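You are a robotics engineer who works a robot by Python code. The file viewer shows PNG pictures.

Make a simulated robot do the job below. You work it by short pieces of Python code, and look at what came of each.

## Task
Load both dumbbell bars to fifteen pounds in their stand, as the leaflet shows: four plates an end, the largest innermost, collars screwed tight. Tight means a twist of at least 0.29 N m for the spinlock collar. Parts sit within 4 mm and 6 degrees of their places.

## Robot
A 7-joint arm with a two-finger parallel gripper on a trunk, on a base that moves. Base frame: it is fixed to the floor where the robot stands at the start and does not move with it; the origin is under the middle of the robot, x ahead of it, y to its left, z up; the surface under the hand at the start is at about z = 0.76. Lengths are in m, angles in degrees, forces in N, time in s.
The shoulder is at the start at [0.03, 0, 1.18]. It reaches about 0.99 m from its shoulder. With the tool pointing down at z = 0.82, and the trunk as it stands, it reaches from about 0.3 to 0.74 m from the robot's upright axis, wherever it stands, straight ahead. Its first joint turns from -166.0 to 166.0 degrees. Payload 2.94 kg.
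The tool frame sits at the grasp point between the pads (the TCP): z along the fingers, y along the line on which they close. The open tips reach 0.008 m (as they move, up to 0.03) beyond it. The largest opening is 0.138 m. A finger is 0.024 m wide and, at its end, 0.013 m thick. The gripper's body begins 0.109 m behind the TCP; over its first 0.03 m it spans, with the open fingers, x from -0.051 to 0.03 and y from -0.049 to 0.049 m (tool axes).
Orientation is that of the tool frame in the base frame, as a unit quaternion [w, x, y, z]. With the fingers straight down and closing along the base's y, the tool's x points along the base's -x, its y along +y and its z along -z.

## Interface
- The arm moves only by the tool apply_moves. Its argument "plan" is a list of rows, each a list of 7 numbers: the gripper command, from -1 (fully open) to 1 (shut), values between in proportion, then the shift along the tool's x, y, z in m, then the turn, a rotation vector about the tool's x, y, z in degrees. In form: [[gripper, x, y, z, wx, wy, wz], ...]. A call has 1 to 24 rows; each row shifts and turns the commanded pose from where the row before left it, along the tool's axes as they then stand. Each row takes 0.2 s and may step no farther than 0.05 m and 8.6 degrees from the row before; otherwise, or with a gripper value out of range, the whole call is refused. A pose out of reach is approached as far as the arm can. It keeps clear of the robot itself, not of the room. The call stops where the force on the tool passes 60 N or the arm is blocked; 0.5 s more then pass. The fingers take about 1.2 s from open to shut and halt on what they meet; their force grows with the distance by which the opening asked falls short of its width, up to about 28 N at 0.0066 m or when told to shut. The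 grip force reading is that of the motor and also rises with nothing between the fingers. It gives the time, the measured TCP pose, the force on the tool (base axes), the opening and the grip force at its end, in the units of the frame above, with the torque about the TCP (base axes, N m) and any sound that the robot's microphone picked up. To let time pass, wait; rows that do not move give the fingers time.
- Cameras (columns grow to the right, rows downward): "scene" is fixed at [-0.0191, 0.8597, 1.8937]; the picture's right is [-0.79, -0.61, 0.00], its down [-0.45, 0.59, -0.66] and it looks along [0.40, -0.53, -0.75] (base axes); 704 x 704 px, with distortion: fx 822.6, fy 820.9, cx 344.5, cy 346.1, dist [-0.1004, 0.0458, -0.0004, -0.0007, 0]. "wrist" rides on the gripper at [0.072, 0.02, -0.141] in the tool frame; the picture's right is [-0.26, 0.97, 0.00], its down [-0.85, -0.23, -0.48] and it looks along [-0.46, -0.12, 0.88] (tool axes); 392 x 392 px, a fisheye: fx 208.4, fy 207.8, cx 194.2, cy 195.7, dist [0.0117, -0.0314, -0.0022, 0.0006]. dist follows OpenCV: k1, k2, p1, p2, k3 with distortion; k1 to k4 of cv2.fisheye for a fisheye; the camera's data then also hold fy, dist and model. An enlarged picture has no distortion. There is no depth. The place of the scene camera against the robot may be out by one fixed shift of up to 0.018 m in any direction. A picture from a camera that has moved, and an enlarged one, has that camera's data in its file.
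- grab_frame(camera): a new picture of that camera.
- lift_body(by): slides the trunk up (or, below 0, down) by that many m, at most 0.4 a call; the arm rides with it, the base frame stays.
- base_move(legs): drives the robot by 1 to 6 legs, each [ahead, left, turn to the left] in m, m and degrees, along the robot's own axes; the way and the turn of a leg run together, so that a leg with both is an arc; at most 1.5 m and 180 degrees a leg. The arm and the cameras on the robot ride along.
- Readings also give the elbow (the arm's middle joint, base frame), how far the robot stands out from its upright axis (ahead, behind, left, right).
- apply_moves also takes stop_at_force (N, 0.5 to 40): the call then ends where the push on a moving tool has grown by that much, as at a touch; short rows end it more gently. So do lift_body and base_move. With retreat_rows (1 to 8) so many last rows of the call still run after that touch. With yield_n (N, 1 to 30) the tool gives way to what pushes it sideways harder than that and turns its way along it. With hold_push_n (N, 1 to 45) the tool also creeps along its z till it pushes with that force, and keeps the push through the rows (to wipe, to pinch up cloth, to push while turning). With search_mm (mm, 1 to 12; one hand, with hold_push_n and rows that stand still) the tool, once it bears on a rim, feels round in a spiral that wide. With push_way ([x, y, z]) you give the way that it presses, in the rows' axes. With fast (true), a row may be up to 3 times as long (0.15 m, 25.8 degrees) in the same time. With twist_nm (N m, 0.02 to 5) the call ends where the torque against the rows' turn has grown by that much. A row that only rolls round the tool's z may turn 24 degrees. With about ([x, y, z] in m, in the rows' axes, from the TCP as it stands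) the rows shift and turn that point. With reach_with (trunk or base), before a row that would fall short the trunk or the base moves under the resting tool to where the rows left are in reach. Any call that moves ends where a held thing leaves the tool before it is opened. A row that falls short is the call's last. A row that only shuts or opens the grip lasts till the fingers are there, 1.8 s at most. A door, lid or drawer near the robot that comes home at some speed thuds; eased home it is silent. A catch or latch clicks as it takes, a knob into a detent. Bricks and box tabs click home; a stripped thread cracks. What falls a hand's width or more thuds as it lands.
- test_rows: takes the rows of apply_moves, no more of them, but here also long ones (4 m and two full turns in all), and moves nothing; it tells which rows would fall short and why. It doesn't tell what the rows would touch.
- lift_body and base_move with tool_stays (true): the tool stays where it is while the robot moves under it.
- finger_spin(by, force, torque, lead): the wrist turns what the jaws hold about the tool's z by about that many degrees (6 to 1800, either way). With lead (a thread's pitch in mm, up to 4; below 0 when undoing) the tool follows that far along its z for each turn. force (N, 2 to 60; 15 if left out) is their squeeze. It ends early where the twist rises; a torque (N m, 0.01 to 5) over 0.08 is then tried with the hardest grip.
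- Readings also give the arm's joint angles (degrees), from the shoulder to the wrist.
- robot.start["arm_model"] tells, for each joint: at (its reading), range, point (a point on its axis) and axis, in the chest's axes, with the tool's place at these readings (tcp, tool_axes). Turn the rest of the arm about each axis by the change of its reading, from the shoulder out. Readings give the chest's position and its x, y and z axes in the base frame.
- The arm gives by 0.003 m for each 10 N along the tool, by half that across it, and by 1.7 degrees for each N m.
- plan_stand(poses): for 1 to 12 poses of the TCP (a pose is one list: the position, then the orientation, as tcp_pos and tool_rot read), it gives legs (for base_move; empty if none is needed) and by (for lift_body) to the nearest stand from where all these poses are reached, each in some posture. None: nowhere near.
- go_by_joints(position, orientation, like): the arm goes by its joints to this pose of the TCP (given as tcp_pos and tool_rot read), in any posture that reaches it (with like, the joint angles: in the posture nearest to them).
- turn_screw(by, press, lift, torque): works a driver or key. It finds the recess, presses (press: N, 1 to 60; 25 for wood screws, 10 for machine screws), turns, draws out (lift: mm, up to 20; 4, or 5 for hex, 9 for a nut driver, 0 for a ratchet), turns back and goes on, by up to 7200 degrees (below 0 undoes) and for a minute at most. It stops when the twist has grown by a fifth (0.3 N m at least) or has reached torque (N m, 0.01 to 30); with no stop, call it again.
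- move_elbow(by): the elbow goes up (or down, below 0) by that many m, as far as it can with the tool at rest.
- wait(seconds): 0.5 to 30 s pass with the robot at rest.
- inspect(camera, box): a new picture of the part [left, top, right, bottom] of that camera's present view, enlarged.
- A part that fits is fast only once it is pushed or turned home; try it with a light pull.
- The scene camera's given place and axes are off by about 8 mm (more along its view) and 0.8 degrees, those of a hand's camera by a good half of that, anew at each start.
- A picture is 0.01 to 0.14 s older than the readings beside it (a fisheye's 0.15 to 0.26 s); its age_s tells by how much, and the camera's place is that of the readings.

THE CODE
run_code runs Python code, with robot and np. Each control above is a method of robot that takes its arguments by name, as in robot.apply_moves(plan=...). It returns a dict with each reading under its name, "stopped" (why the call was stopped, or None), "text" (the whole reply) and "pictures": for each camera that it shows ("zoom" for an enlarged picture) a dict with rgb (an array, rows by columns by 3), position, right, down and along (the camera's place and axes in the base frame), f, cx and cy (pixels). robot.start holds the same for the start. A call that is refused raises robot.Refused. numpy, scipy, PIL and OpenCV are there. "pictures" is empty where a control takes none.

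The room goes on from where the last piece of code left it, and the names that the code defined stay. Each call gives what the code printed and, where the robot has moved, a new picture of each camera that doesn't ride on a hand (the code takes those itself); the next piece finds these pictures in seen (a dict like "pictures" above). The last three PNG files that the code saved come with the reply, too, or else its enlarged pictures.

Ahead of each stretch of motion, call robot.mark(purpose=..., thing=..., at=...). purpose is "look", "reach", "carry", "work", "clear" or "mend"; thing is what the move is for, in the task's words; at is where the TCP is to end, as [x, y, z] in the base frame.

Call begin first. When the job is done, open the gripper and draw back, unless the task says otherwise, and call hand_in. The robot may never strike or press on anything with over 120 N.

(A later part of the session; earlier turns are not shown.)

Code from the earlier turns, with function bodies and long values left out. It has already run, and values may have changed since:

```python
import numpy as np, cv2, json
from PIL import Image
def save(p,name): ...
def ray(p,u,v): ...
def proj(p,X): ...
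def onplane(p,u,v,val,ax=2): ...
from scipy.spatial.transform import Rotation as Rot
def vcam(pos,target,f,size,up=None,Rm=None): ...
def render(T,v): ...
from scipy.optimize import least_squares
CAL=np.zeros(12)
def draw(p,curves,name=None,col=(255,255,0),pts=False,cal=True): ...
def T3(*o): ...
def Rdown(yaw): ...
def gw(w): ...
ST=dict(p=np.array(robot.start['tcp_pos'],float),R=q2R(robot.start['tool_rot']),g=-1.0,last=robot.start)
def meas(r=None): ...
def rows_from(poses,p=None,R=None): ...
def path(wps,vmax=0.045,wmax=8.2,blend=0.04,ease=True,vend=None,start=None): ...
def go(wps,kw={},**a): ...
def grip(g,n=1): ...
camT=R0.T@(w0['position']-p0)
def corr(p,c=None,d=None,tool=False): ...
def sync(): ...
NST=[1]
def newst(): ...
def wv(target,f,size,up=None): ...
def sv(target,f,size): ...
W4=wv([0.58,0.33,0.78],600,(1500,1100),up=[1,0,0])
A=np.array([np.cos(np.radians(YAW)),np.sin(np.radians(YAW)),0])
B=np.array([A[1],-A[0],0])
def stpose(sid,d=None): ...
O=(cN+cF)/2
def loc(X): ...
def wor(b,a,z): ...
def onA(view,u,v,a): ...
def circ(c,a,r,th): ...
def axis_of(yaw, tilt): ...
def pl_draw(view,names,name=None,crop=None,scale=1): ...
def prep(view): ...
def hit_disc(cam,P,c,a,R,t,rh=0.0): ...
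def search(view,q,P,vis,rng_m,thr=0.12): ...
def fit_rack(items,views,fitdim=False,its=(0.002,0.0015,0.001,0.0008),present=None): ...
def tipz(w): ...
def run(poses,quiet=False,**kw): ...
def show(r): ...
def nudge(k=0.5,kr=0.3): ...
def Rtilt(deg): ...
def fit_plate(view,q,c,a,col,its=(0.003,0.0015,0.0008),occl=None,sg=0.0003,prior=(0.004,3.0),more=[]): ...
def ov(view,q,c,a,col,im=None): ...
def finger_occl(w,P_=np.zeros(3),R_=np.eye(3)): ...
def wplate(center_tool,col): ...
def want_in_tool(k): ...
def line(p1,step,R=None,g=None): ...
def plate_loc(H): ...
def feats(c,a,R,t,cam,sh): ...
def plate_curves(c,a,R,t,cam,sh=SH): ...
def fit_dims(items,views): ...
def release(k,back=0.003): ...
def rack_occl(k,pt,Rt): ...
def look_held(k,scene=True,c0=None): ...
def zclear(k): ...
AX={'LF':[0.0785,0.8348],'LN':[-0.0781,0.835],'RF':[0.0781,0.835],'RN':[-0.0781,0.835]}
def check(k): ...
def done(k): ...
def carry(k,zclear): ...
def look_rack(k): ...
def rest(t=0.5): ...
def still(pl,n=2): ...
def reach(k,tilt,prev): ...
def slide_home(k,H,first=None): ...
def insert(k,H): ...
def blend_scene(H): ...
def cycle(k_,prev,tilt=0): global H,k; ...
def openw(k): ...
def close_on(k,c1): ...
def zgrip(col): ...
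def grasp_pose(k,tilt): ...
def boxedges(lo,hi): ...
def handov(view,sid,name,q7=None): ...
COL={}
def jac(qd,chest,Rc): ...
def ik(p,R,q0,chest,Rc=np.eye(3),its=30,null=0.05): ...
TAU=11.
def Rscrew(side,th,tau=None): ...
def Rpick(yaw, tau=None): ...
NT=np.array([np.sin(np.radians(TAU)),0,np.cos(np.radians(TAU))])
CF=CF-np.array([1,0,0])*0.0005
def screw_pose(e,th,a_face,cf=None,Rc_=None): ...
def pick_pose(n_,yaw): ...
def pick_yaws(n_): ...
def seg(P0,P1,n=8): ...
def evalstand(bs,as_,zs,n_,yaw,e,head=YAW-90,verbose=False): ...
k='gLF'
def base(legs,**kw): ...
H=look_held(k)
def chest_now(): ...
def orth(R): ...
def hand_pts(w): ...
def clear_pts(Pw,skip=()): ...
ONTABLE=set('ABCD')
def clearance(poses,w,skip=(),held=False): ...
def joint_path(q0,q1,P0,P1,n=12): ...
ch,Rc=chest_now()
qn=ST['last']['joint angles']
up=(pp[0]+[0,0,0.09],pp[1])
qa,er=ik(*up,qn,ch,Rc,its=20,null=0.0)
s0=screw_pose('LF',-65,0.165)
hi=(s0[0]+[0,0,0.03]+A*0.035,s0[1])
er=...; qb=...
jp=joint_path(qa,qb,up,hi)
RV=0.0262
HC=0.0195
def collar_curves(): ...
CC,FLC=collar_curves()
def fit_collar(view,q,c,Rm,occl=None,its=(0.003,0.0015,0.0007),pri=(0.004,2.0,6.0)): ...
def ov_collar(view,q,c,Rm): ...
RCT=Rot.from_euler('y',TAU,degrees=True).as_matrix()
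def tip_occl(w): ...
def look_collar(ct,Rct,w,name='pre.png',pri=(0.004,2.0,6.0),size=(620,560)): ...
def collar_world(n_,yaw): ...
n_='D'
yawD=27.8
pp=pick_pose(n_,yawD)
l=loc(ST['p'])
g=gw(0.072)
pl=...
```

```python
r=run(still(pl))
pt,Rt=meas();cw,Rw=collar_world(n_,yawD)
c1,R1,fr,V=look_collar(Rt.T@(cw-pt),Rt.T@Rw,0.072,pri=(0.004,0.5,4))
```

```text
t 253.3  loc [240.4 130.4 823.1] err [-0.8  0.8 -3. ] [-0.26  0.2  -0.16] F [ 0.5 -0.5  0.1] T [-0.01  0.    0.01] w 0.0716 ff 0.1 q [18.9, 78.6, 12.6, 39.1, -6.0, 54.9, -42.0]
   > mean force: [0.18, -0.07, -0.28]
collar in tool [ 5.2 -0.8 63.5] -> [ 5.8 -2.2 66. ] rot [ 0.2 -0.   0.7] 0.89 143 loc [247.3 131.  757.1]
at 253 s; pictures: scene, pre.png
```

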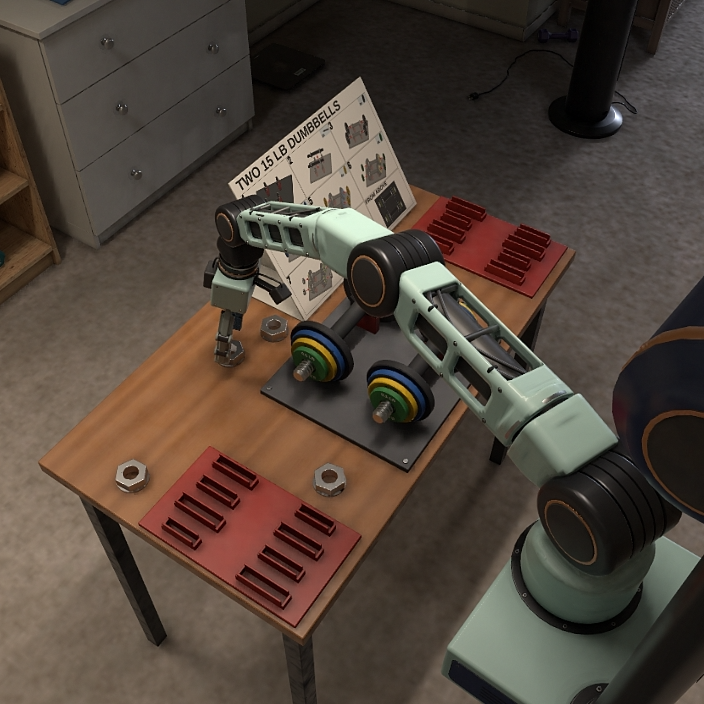

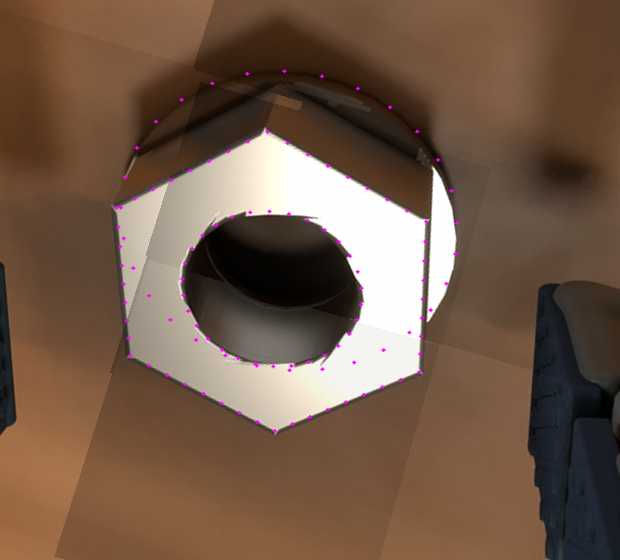

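```python
RV=0.0259;CC,FLC=collar_curves()
CC[1]=(CC[1][0]*np.array([.0134/.0136,.0134/.0136,1]),CC[1][1])
def grab_collar(n_,c1,R1):
    pt,Rt=stpose(NST[0]);cam=pt+Rt@(camT+CAL[6:9]);top=pt+Rt@(c1-R1[:,2]*HC)
    top=cam+(top-cam)*(0.7597+HC-cam[2])/(top[2]-cam[2]);cw=top-[0,0,HC]
    dyaw=np.degrees(Rot.from_matrix(RCT.T@R1).as_rotvec())[2]
    Rn=ST['R']@Rot.from_rotvec(NT*np.radians(dyaw)).as_matrix()
    tgt=cw-Rt@CF;err=pt-ST['p']
    print('collar',np.round(loc(cw)*1000,1),'target',np.round(loc(tgt)*1000,1))
    go([(ST['p']+(tgt-pt)+0.3*err,Rn,gw(0.066))],vmax=0.014)
    pt,Rt=meas();d=cw-(pt+Rt@CF);dt=Rt.T@d;print('  off (tool)',np.round(dt*1000,1))
    if abs(d[2])>0.002 or abs(dt[0])>0.0025: run([(ST['p']+0.8*d,ST['R'],ST['g'])])
    r=grip(1.0)
    assert 0.042<r['grip_width']<0.048,'grip'
    ONTABLE.discard(n_)
grab_collar(n_,c1,R1)
def plan_transfer(e,th0=-60,q0=None,lift=0.09):
    side=1 if e[0]=='L' else -1;ch,Rc=chest_now();qn=ST['last']['joint angles']
    up=(ST['p']+[0,0,lift],ST['R'])
    qa,er=ik(*up,qn,ch,Rc,its=20,null=0.0)
    s0=screw_pose(e,th0,0.164);hi=(s0[0]+[0,0,0.025]+side*A*0.025,s0[1])
    qb,er2=ik(*hi,q0,ch,Rc,its=30,null=0.0);print(np.round(qa),np.round(qb),er,er2)
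    jp=joint_path(qa,qb,up,hi,n=8);wps=[(up[0],up[1],1)]
    for i,(p,R) in enumerate(jp):
        s=(i+1)/8;p=p.copy();p[2]=max(p[2],up[0][2]*(1-s)+hi[0][2]*s+0.015*np.sin(np.pi*s))
        wps.append((p,R,1))
    wps.append((s0[0],s0[1],1))
    return path(wps,vmax=0.04,blend=0.02),s0
nudge(0.4,0.2)
pl,s0=plan_transfer('LF',q0=[-10,85,-10,55,-65,90,-90])
print(len(pl),clearance(pl[2:],0.046,held=True))
st=[screw_pose('LF',t,0.15)+(1,) for t in(-30,0,30,60)]
tp=pl[1::2]+[pl[-1]]+st
print(robot.test_rows(plan=rows_from(tp))['text'])
```

```text
collar [245.7 130.9 759.7] target [240.1 128.5 798.2]
t 254.5  loc [239.8 127.  798.6] err [-0.9 -0.9 -1.7] [-0.3   0.09 -0.09] F [0.1 1.1 1.1] T [ 0.03  0.01 -0.01] w 0.0664 ff 0.1 q [18.9, 81.8, 12.5, 36.8, -6.0, 53.9, -42.2]
  off (tool) [-0.7  1.4  0.6]
t 255.5  loc [239.9 127.2 798.7] err [-0.8 -0.7 -1.6] [-0.39 -0.04 -0.1 ] F [-0.6  0.6 -0.1] T [-0.03  0.    0.  ] w 0.0457 ff 27.6 q [18.9, 81.7, 12.4, 37.0, -6.0, 53.8, -42.2]
   > mean force: [-0.12, 0.01, 0.19]
[ 20.  71.  13.  43.  -6.  59. -41.] [-22.  90.  -4.  51. -63.  99. -96.] 1.694187696702685e-05 2.985634962628008e-05
23 {'table': (0.031, 20), 'stand': (0.027, 20), 'rack': (0.006, 20), 'bells': (-0.006, 20)}
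every row is in reach
at 256 s; pictures: scene
```

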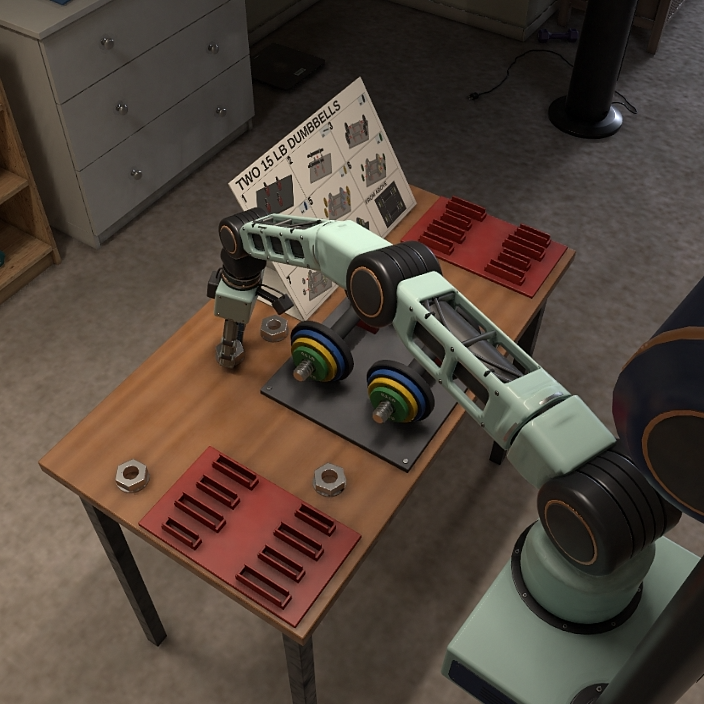

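```python
e='LF';side=1
robot.mark(purpose='carry',thing='spinlock collar',at=screw_pose(e,-60,0.15)[0].tolist())
def raise_end(pl,dz=0.004,n=5):
    return [(p+np.array([0,0,dz*max(0,1-(len(pl)-1-i)/n)]),R,g) for i,(p,R,g) in enumerate(pl)]
r=run(still(raise_end(pl),1))
c1,R1,fr,V=look_collar(CF,RCT,0.046,'held.png',size=(800,700))
S=sv(wor(.078,.22,.84),4000,(900,800));save(S,'S.png')
```

```text
t 260.8  loc [ 82.5 203.1 840.5] err [-1.4  0.7 -1.4] [ 0.17 -0.03 -0.31] F [ 0.1 -0.9 -2.3] T [ 0.    0.01 -0.02] w 0.0457 ff 27.2 q [-21.2, 93.4, -8.4, 49.5, -60.0, 95.2, -96.7]
collar in tool [ 1.2  0.  38.9] -> [-5.4 -1.1 45.4] rot [ 0.4 -5.6 -0.9] 0.57 105 loc [ 70.8 159.7 832.6]
at 261 s; pictures: scene, held.png, S.png
```

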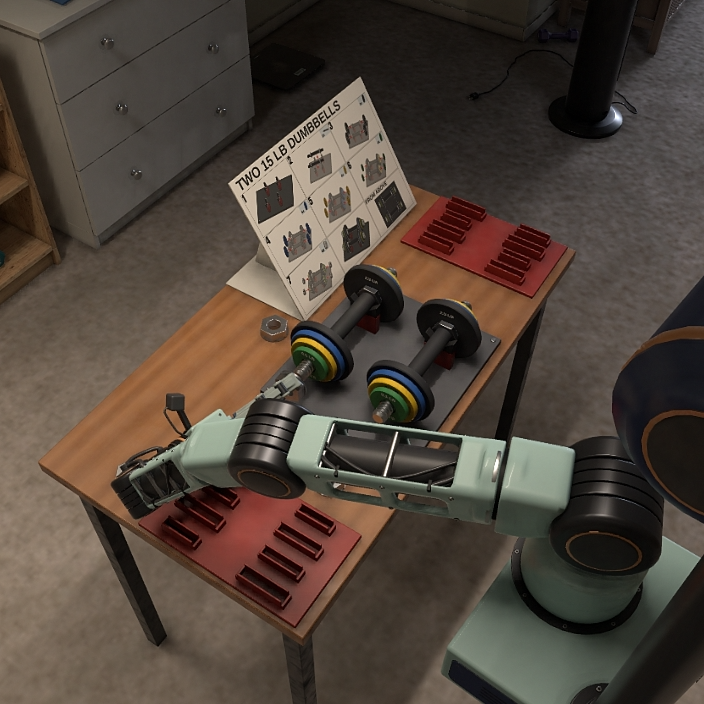

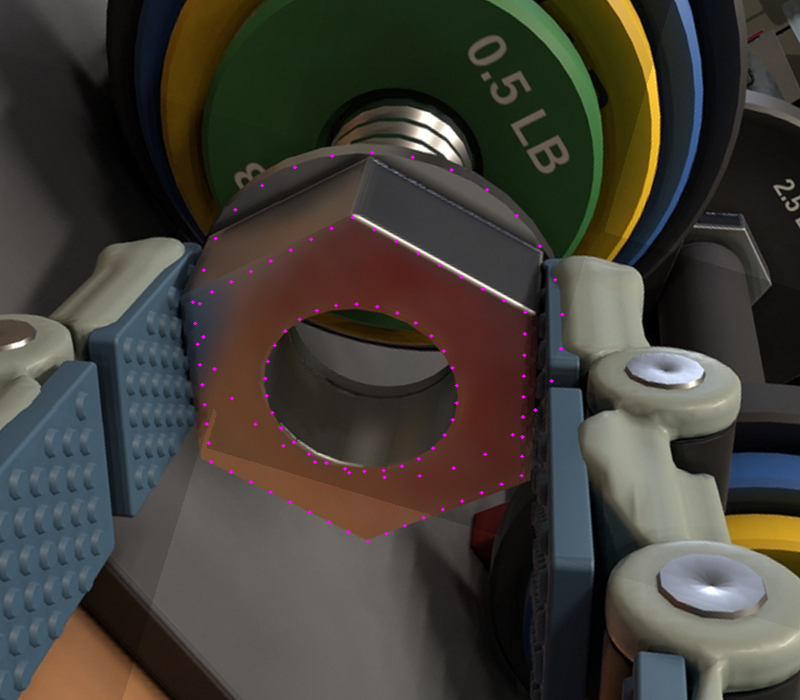

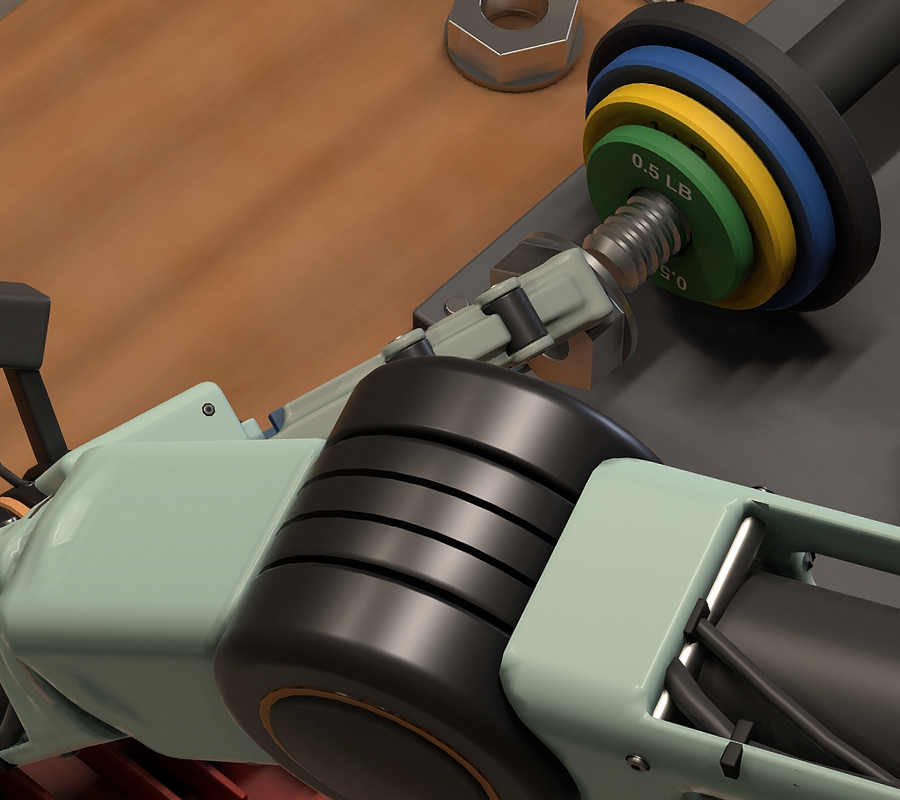

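```python
def vtx(i,z=-HC,r=0.0262): a=np.radians(60*i);return np.array([r*np.cos(a),r*np.sin(a),z])
q=corr(V,tool=True)
print(np.round(proj(q,CF+np.array([vtx(i) for i in range(6)]+[vtx(0,-.0027),vtx(1,-.0027)])@RCT.T)))
def pnp_collar(V,pts,pri=(0.004,3.0)):
    q=corr(V,tool=True);P=np.array([p for p,_ in pts]);uv=np.array([u for _,u in pts],float)
    un=lambda x:(CF+x[:3],RCT@Rot.from_rotvec(x[3:]*10).as_matrix())
    def res(x):
        c,R=un(x);return np.r_[(proj(q,c+P@R.T)-uv).ravel()/1.5,x[:3]/pri[0],c[1]/0.0003,x[3]*10/np.radians(.3),x[4]*10/np.radians(pri[1]),x[5]*10/np.radians(.5)]
    s=least_squares(res,np.zeros(6),x_scale=0.001,loss='soft_l1');c,R=un(s.x)
    print(np.round(c*1000,1),np.round(np.degrees(s.x[3:]*10),1),np.round(s.fun[:2*len(P)]*1.5,1));return c,R
c1,R1=pnp_collar(V,[(vtx(0),(355,215)),(vtx(1),(534,311)),(vtx(3),(368,541)),(vtx(4),(203,458)),(vtx(5),(185,295)),(vtx(0,-.0027),(372,158)),(vtx(1,-.0027),(542,252))])
Image.fromarray(ov_collar(V,q,c1,R1)).save('held.png')
pt,Rt=stpose(NST[0]);print(np.round(loc(pt+Rt@c1)*1000,1),np.degrees([(Rt@R1[:,2])@B,(Rt@R1[:,2])[2]]))
V2=wv(wor(.078,.12,.835),900,(900,800),up=Rt@np.array([1.,0,0]))
ims=V2['rgb'].copy();qq=corr(V2)
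for col,a in(('g',.1165),('y',.1063)):
    c2,a2,fr,nn=fit_plate(V2,qq,wor(.0781,a,.834),A,col,occl=lambda cam,P:(finger_occl(.046,pt,Rt)(cam,P)|hit_disc(cam,P,pt+Rt@c1,A,.03,.02)|(hit_disc(cam,P,wor(.0781,.1165,.834),A,.036,.01) if col=='y' else False)),its=(.003,.0015,.0008),prior=(.002,1.0))
    print(col,np.round(loc(c2)*1000,1),np.degrees([a2@B,a2[2]]),fr,nn);ims=ov(V2,qq,c2,a2,col,ims)
Image.fromarray(ims).save('v2.png')
```

```text
[[352. 203.]
 [536. 303.]
 [528. 466.]
 [367. 527.]
 [203. 446.]
 [182. 287.]
 [371. 143.]
 [540. 237.]]
[-1.6  0.  39.8] [-0.  -2.5  0. ] [-0.9 -2.7  1.3  2.1 -1.5 -0.2  1.4  0.3  0.2  1.5  1.  -0.7 -2.7 -0.5]
[ 74.4 164.4 835.9] [-2.4179 -1.4492]
g [ 77.4 115.2 834.3] [-0.0838  0.2295] 1.0 98
y [ 77.5 105.5 834.4] [-0.1818 -0.0857] 1.0 73
at 261 s; pictures: held.png, v2.png
```

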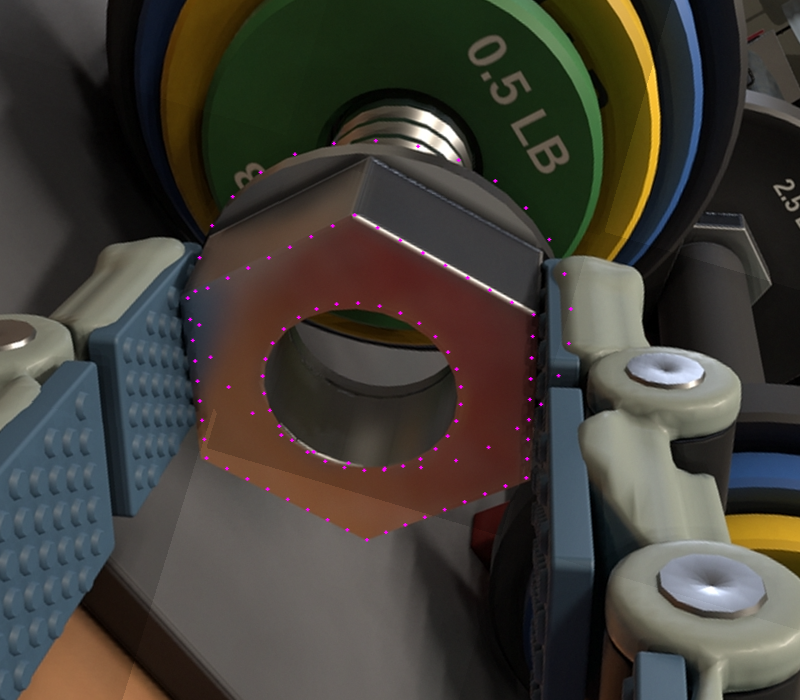

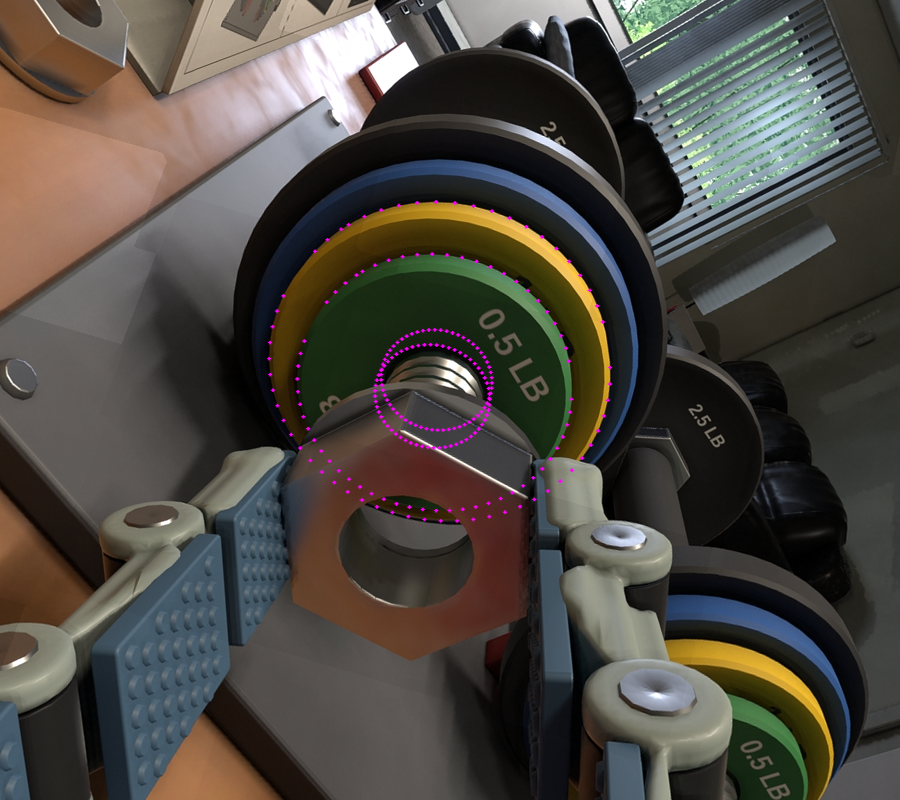

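```python
pt,Rt=stpose(NST[0])
VZ=render(V['tiles'],vcam(V['position'],pt+Rt@(CF-NT*0.012),2600,(900,950),up=Rt@np.array([1.,0,0])));VZ.update(kind='w',st=V['st']);save(VZ,'vz.png')
VA=render(W4['tiles'],vcam(W4['position'],COL['A']['c']-[0,0,.01],3000,(750,750),up=[0,0,1]));VA.update(kind='w',st=W4['st']);save(VA,'va.png')
```

```text
at 261 s; pictures: vz.png, va.png
```

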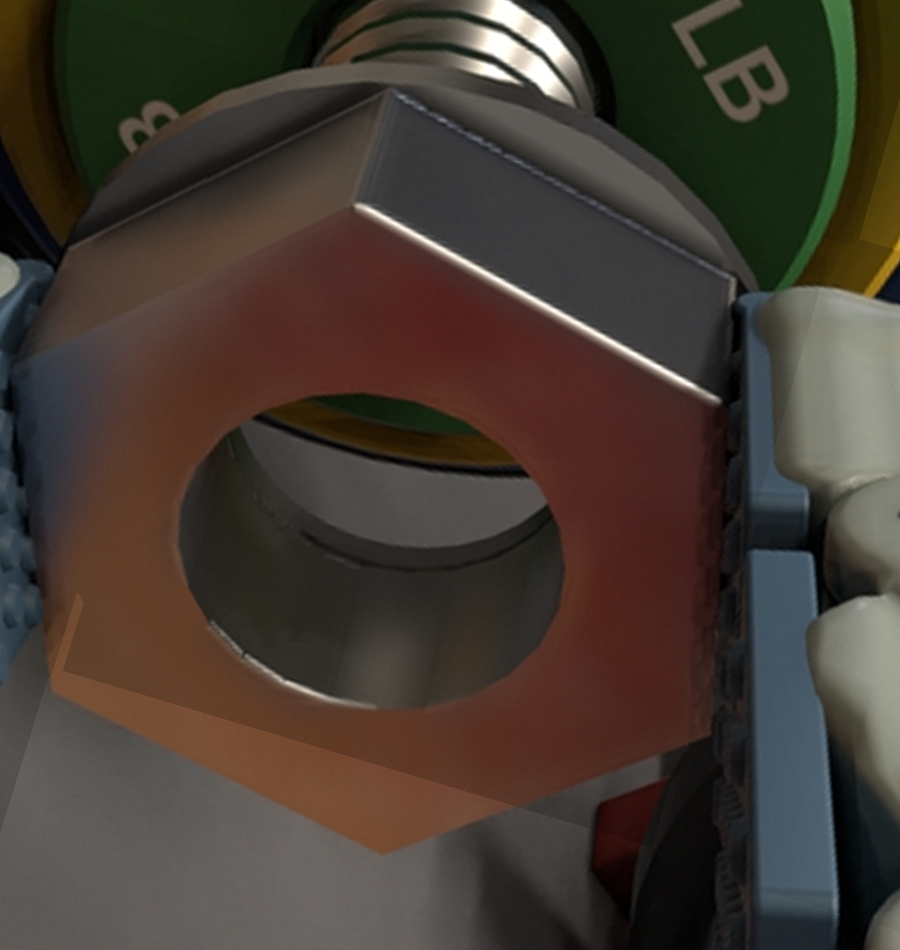

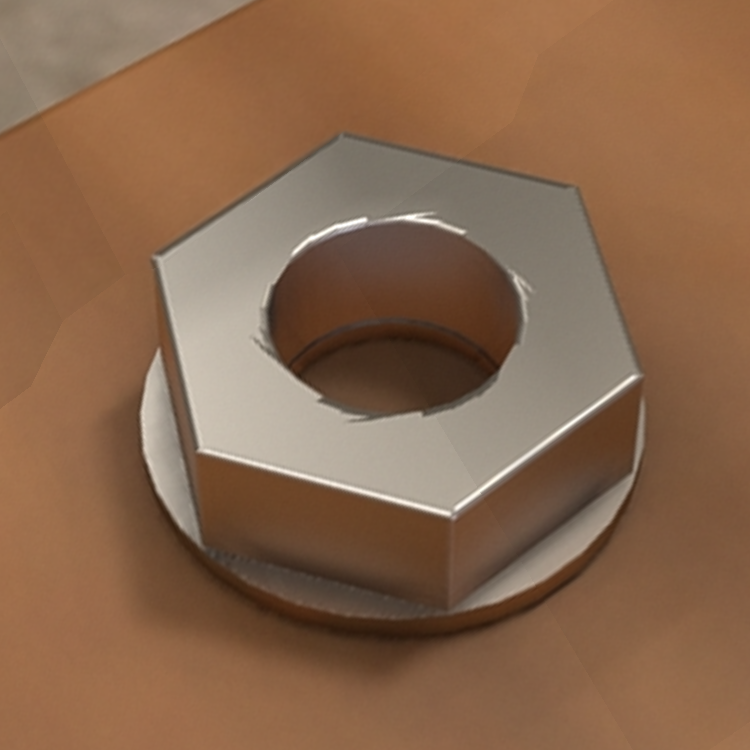

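```python
q=corr(VA);tops=[(341,132),(579,186),(643,377),(453,517),(199,451),(153,259)]
P=np.array([onplane(q,u,v,0.7792) for u,v in tops]);print(np.round(np.linalg.norm(P-P.mean(0),axis=1)*1000,2))
def zdrop(pv,u,v):
    o,d=ray(q,u,v);zs=np.linspace(0,0.03,301);uv=proj(q,pv-zs[:,None]*[0,0,1]);return zs[np.argmin(np.linalg.norm(uv-[u,v],axis=1))]
print([zdrop(P[i],*uv) for i,uv in((3,(448,608)),(4,(205,545)),(2,(633,473)))])
c=P.mean(0);th=np.linspace(0,2*np.pi,200)
im=draw(VA,[circ(c-[0,0,z],np.array([0,0,1.]),r,th) for z,r in((.0162,.027),(.019,.027),(0.0004,.0131),(.019,.0131))],'va.png')
for hh in(0.0160,0.0165):
    HB=hh-HC
    f=1.5/ (2600/1300)
    c1,R1=pnp_collar(VZ,[(vtx(0),(357,205)),(vtx(1),(723,403)),(vtx(2),(712,735)),(vtx(3),(385,855)),(vtx(4),(53,691)),(vtx(5),(13,365)),(vtx(0,HB),(391,90)),(vtx(1,HB),(735,279)),(vtx(5,HB),(68,246))])
```

```text
[26.55 26.73 26.42 26.35 26.3  26.38]
[np.float64(0.0156), np.float64(0.015899999999999997), np.float64(0.0161)]
[ 0.2  0.3 37. ] [-0.  -0.5  0.2] [-1.  -2.4  3.2  2.9 -2.4 -1.6 -2.   0.1  0.7  0.3 -1.   4.9  1.8 -2.9 -1.  -0.8  4.1  2.4]
[-0.1  0.2 37.4] [-0.  -0.7  0.2] [-1.1 -1.3  1.8  3.7 -3.7 -1.1 -2.6  0.6  1.   0.8 -0.3  5.7  2.7 -4.2 -2.1 -2.8  6.4  0.5]
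at 261 s; pictures: va.png
```

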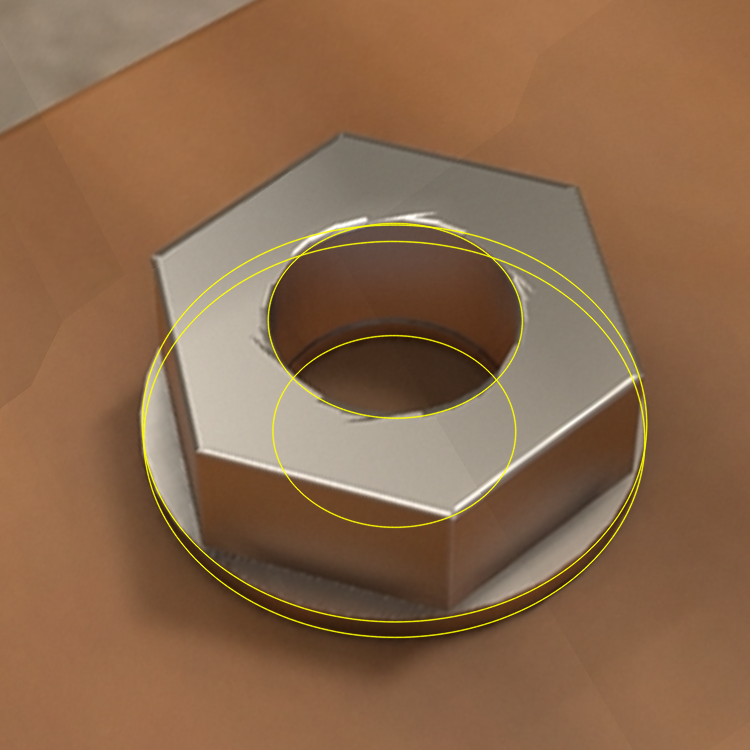

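```python
HC=0.0187;HB=0.016-HC
def vtx(i,z=None,r=0.02645): a=np.radians(60*i);return np.array([r*np.cos(a),r*np.sin(a),-HC if z is None else z])
c1,R1=pnp_collar(VZ,[(vtx(0),(357,205)),(vtx(1),(723,403)),(vtx(2),(712,735)),(vtx(3),(385,855)),(vtx(4),(53,691)),(vtx(5),(13,365)),(vtx(0,HB),(391,90)),(vtx(1,HB),(735,279)),(vtx(5,HB),(68,246))])
c1[1]=0;CH=c1.copy()
def face_loc(r=None):
    pt,Rt=meas(r);return loc(pt+Rt@CH)
pt,Rt=stpose(NST[0]);l=loc(pt+Rt@CH);print(np.round(l*1000,1))
AX['LF']=[0.0776,0.8348]
d=(AX[e][0]-l[0])*B+np.array([0,0,AX[e][1]-l[2]]);err=meas()[0]-ST['p'];d=d+0.3*(err-A*(err@A))
p1=ST['p']+d-side*A*0.003
s=[0,0.004,0.007,0.009,0.011,0.013,0.015,0.017,0.019,0.021,0.023,0.025]
r=run([(p1-side*A*x,ST['R'],1) for x in s],stop_at_force=6);print(np.round(face_loc()*1000,1))
def peek(name='p.png',sc_=True):
    newst();pt,Rt=stpose(NST[0])
    V=wv(pt+Rt@(CF+[0.006,0,0]),1300,(760,700),up=Rt@np.array([1.,0,0]));im=V['rgb']
    if sc_:
        S=sv(pt+Rt@CF,5500,(640,700));im=np.hstack([im,S['rgb']])
    Image.fromarray(im).save(name);return V
V=peek()
```

```text
[-0.6  0.1 37.6] [-0.  -0.4  0.2] [-1.  -2.9  3.7  2.5 -1.9 -1.9 -1.7 -0.1  0.7  0.2 -1.3  4.6  1.5 -2.7 -0.6 -0.4  3.3  2.9]
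[ 75.7 166.4 836.6]
t 263.2 STOP loc [ 85.  184.6 839.7] err [ 0.1  0.1 -0.8] [ 0.17 -0.03 -0.31] F [0.6 1.6 0.4] T [ 0.03 -0.    0.03] w 0.0457 ff 27.2 q [-19.9, 93.5, -9.2, 49.8, -60.6, 93.8, -96.8]
   > stopped in row 10: the force on the tool changed by as much as was asked; the commanded pose now lies on the row's line, as far along as the tool got
[ 78.1 147.9 835.7]
at 263 s; pictures: scene, p.png
```

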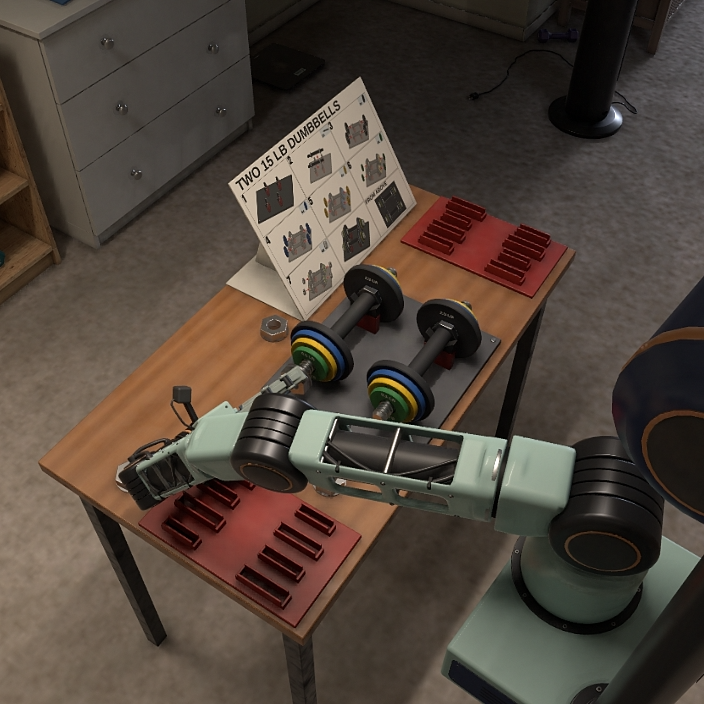

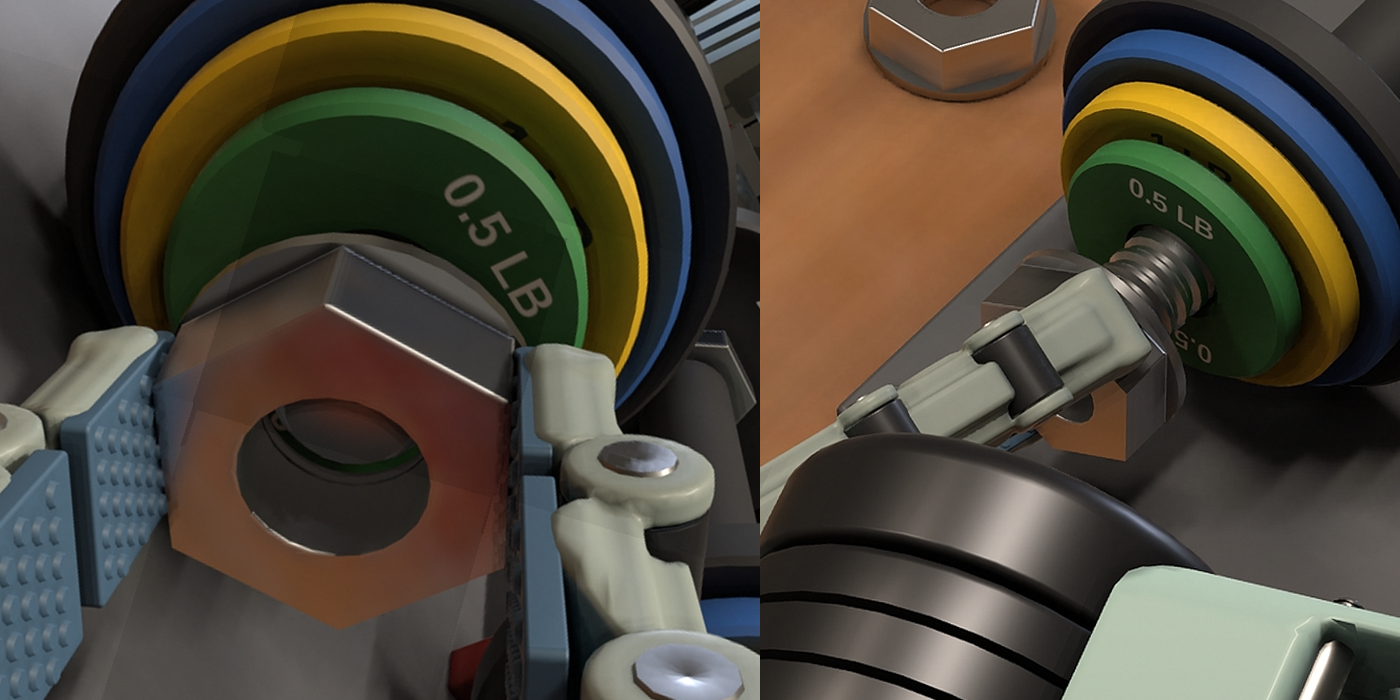

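```python
THN=[-60.];LEAD=0.006
def turn_poses(dth,step=8.4,lead=0.0,g=1,shift=np.zeros(3),ease=True,cf=None):
    cf=CH if cf is None else cf
    n=int(np.ceil(abs(dth)/step));v=np.ones(n)
    if ease and n>=5:
        v=np.r_[0.6,np.ones(n-1),0.4]
    s=np.cumsum(v)/v.sum();C=ST['p']+ST['R']@cf;ax=-side*A;out=[]
    for x in s:
        R=Rot.from_rotvec(ax*np.radians(dth*x)).as_matrix()@ST['R']
        out.append((C+ax*lead*dth*x/360+shift*min(1,x*2)-R@cf,R,g))
    return out
def theta_meas(r=None):
    R=meas(r)[1];return np.degrees(Rot.from_matrix(R@Rscrew(side,0).T).as_rotvec()@(-side*A))
def rep(r):
    F=np.array(r['contact_force']);Tq=np.array(r['ft_torque']);pt,Rt=meas(r)
    Tc=Tq+np.cross(-(Rt@CH),F)
    print('   theta',round(theta_meas(r),1),'face',np.round(face_loc(r)*1000,1),'twist',round(float(Tc@(side*A)),3))
def stroke(dth,step=8.4,push=6,twist=0.25,lead=None,shift=np.zeros(3),ease=True):
    pl=turn_poses(dth,step,LEAD if lead is None else lead,shift=shift,ease=ease)
    kw=dict(twist_nm=twist)
    if push: kw.update(hold_push_n=push,push_way=[float(x) for x in NT])
    C0=ST['p']+ST['R']@CH;R_s=ST['R'].copy();th0=theta_meas()
    r=robot.apply_moves(plan=rows_from(pl),**kw);ST.update(last=r,g=1)
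    pt,Rt=meas(r)
    if r['stopped']:
        ST['R']=Rot.from_rotvec(-side*A*np.radians(theta_meas(r)-th0)).as_matrix()@R_s;C=C0+shift
    else:
        ST['R']=pl[-1][1];C=pl[-1][0]+pl[-1][1]@CH
    if push or r['stopped']:
        Fa=np.array(r['contact_force'])@(side*A)
        C=C+A*((pt+Rt@CH-C)@A)-side*A*max(0,Fa)*0.0003
    ST['p']=C-ST['R']@CH
    show(r);rep(r);return r
robot.mark(purpose='work',thing='spinlock collar',at=screw_pose(e,0,0.122)[0].tolist())
print(theta_meas())
r=stroke(122,shift=np.array([0,0,0.0003]))
V=peek()
```

```text
-59.97361757119136
t 266.9  loc [ 70.6 183.1 840. ] err [-0.8  1.9 -0.5] [ 0.08  0.13 -0.07] F [-3.5  6.4 -1. ] T [ 0.04  0.07 -0.07] w 0.0457 ff 27.8 q [-39.0, 88.4, -28.6, 80.9, -56.8, 64.7, 38.5]
   theta 61.9 face [ 77.3 146.4 836.3] twist 0.047
at 267 s; pictures: scene, p.png
```

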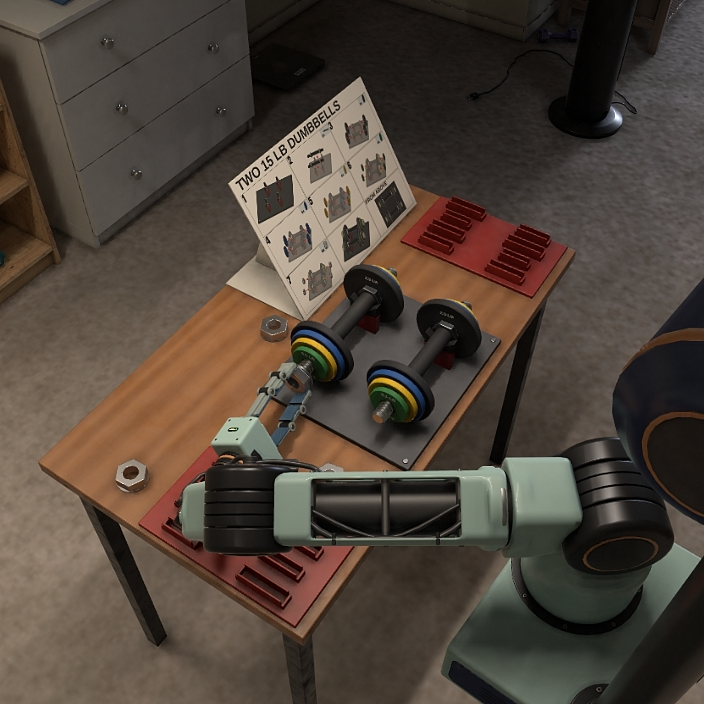

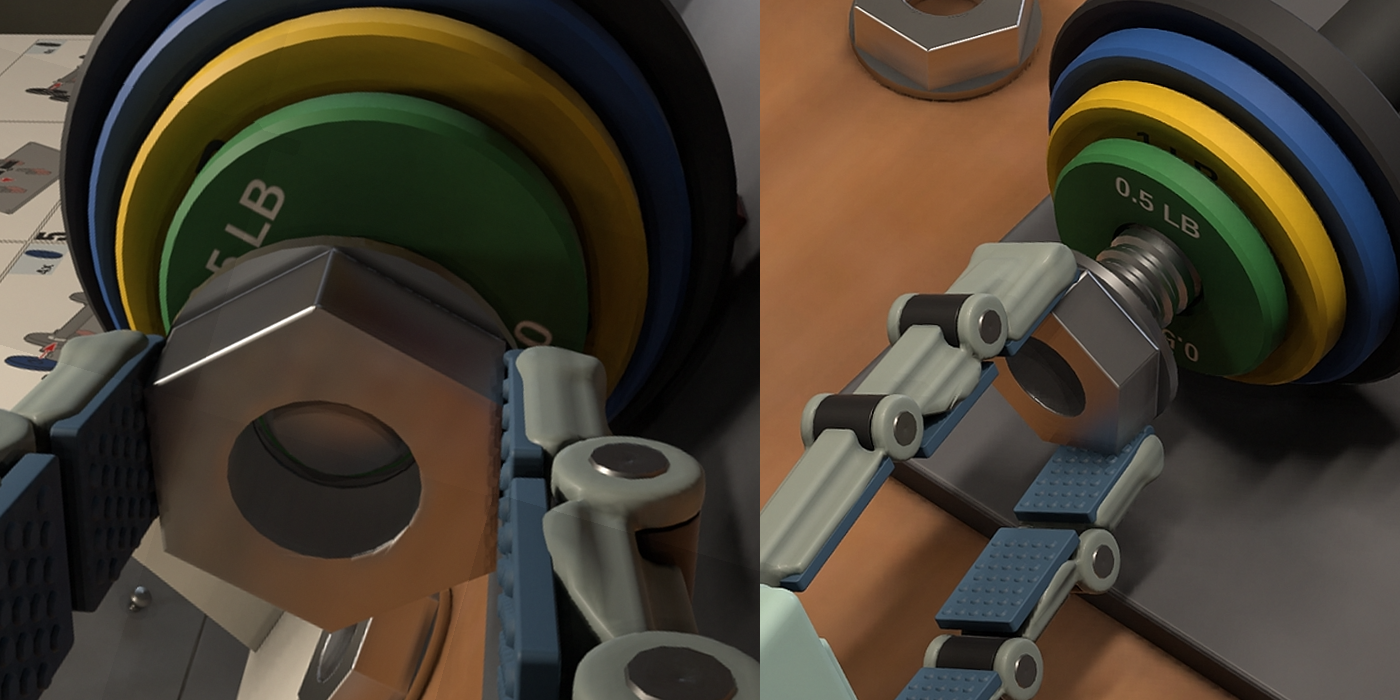

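```python
p0_=ST['p'].copy()
r=run([(p0_+side*A*x,ST['R'],1) for x in(0.002,0.004,0.005)]+[(p0_+side*A*0.005,ST['R'],1)]*2);rep(r)
```

```text
t 267.9  loc [ 70.6 183.2 840. ] err [-0.8 -3.  -0.5] [-0.    0.11 -0.06] F [-3.4 -3.  -3.1] T [ 0.08 -0.01  0.06] w 0.0457 ff 27.2 q [-39.1, 88.4, -28.6, 80.9, -56.7, 64.7, 38.5]
   > mean force: [-2.94, -2.97, -3.58]
   theta 61.9 face [ 77.3 146.5 836.4] twist -0.039
at 268 s; pictures: scene
```

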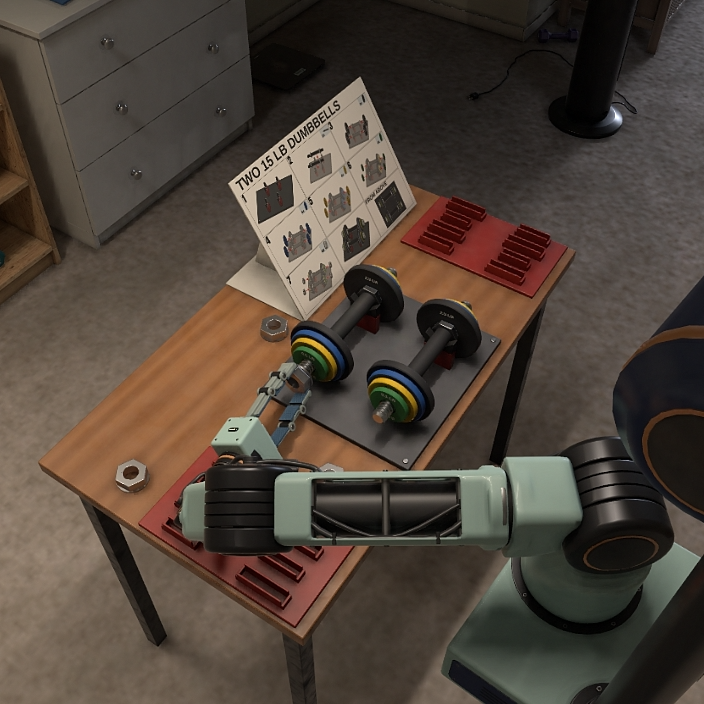

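```python
r=run([(ST['p']+side*A*0.002-B*0.001,ST['R'],1)]*3);rep(r)
```

```text
t 268.6  loc [ 70.6 183.2 840. ] err [ 0.2 -5.  -0.5] [-0.    0.11 -0.06] F [ 3.9 -8.3 -4. ] T [0.04 0.01 0.05] w 0.0457 ff 27.8 q [-39.2, 88.3, -28.6, 81.1, -56.7, 64.7, 38.7]
   > mean force: [2.54, -8.55, -4.13]
   theta 61.9 face [ 77.3 146.5 836.4] twist -0.006
at 269 s; pictures: scene
```

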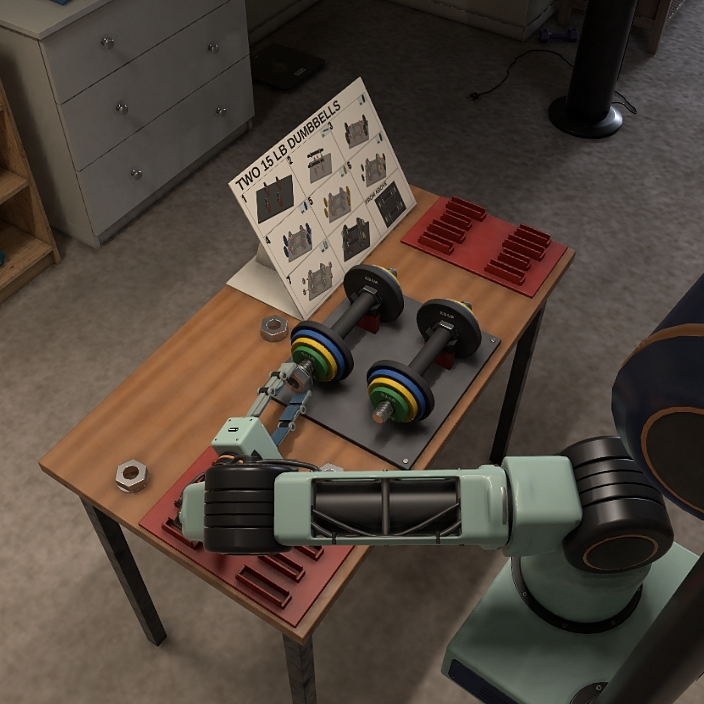

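```python
FACE=[0.1464]   # tracked place of the flange face
WOPEN=0.063
def regrip(back=-120.,pre=None,th_to=None):
    """open, turn back about the bar, shut"""
    g=gw(WOPEN);pl=[]
    if pre is not None: ST0=(ST['p']+pre,ST['R'],1);pl.append(ST0)
    p_s,R_s=ST['p'].copy(),ST['R'].copy()
    if pre is not None: ST['p']=ST['p']+pre
    pl.append((ST['p'].copy(),ST['R'],g))
    C=ST['p']+ST['R']@CH
    tgt=wor(AX[e][0],side*FACE[0],AX[e][1])+BIAS[0]
    pl+=turn_poses(back,8.5,0,g,shift=tgt-C)
    pl.append((pl[-1][0],pl[-1][1],1))
    ST['p'],ST['R']=p_s,R_s
    r=run(pl,quiet=True);show(r);rep(r)
    assert not r['stopped'] and 0.0435<r['grip_width']<0.048,'regrip'
    return r
pre=-side*A*0.0038+B*0.0005
BIAS=[(ST['p']+pre+ST['R']@CH)-wor(AX[e][0],side*FACE[0],AX[e][1])];print('bias',loc(BIAS[0]+O)*1000)
BIAS[0]=BIAS[0]-A*(BIAS[0]@A)*0.5
r=regrip(pre=pre);V=peek('p1.png');a0=face_loc()[1]
r=stroke(120,push=0);print('advance',(a0-face_loc()[1])*1000);V=peek('p2.png')
```

```text
bias [0.0903 1.2513 2.1237]
t 273.9  loc [ 84.8 183.2 840.6] err [ 0.6 -0.6 -0.4] [-0.21  0.17 -0.1 ] F [-2.5  2.1  1. ] T [0.   0.03 0.  ] w 0.0457 ff 27.5 q [-20.5, 93.5, -10.8, 50.2, -59.2, 92.8, -95.2]
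   theta -58.2 face [ 78.2 146.5 836.7] twist 0.014
t 277.5  loc [ 70.5 181.6 838.7] err [-0.4 -0.2 -1.8] [ 0.21  0.22 -0.19] F [-0.9  0.3 -3. ] T [-0.08  0.06  0.05] w 0.0457 ff 28.0 q [-39.1, 88.7, -28.9, 80.7, -56.1, 64.4, 38.2]
   theta 61.8 face [ 77.1 144.9 834.9] twist 0.032
advance 1.596655012245346
at 278 s; pictures: scene, p1.png, p2.png
```

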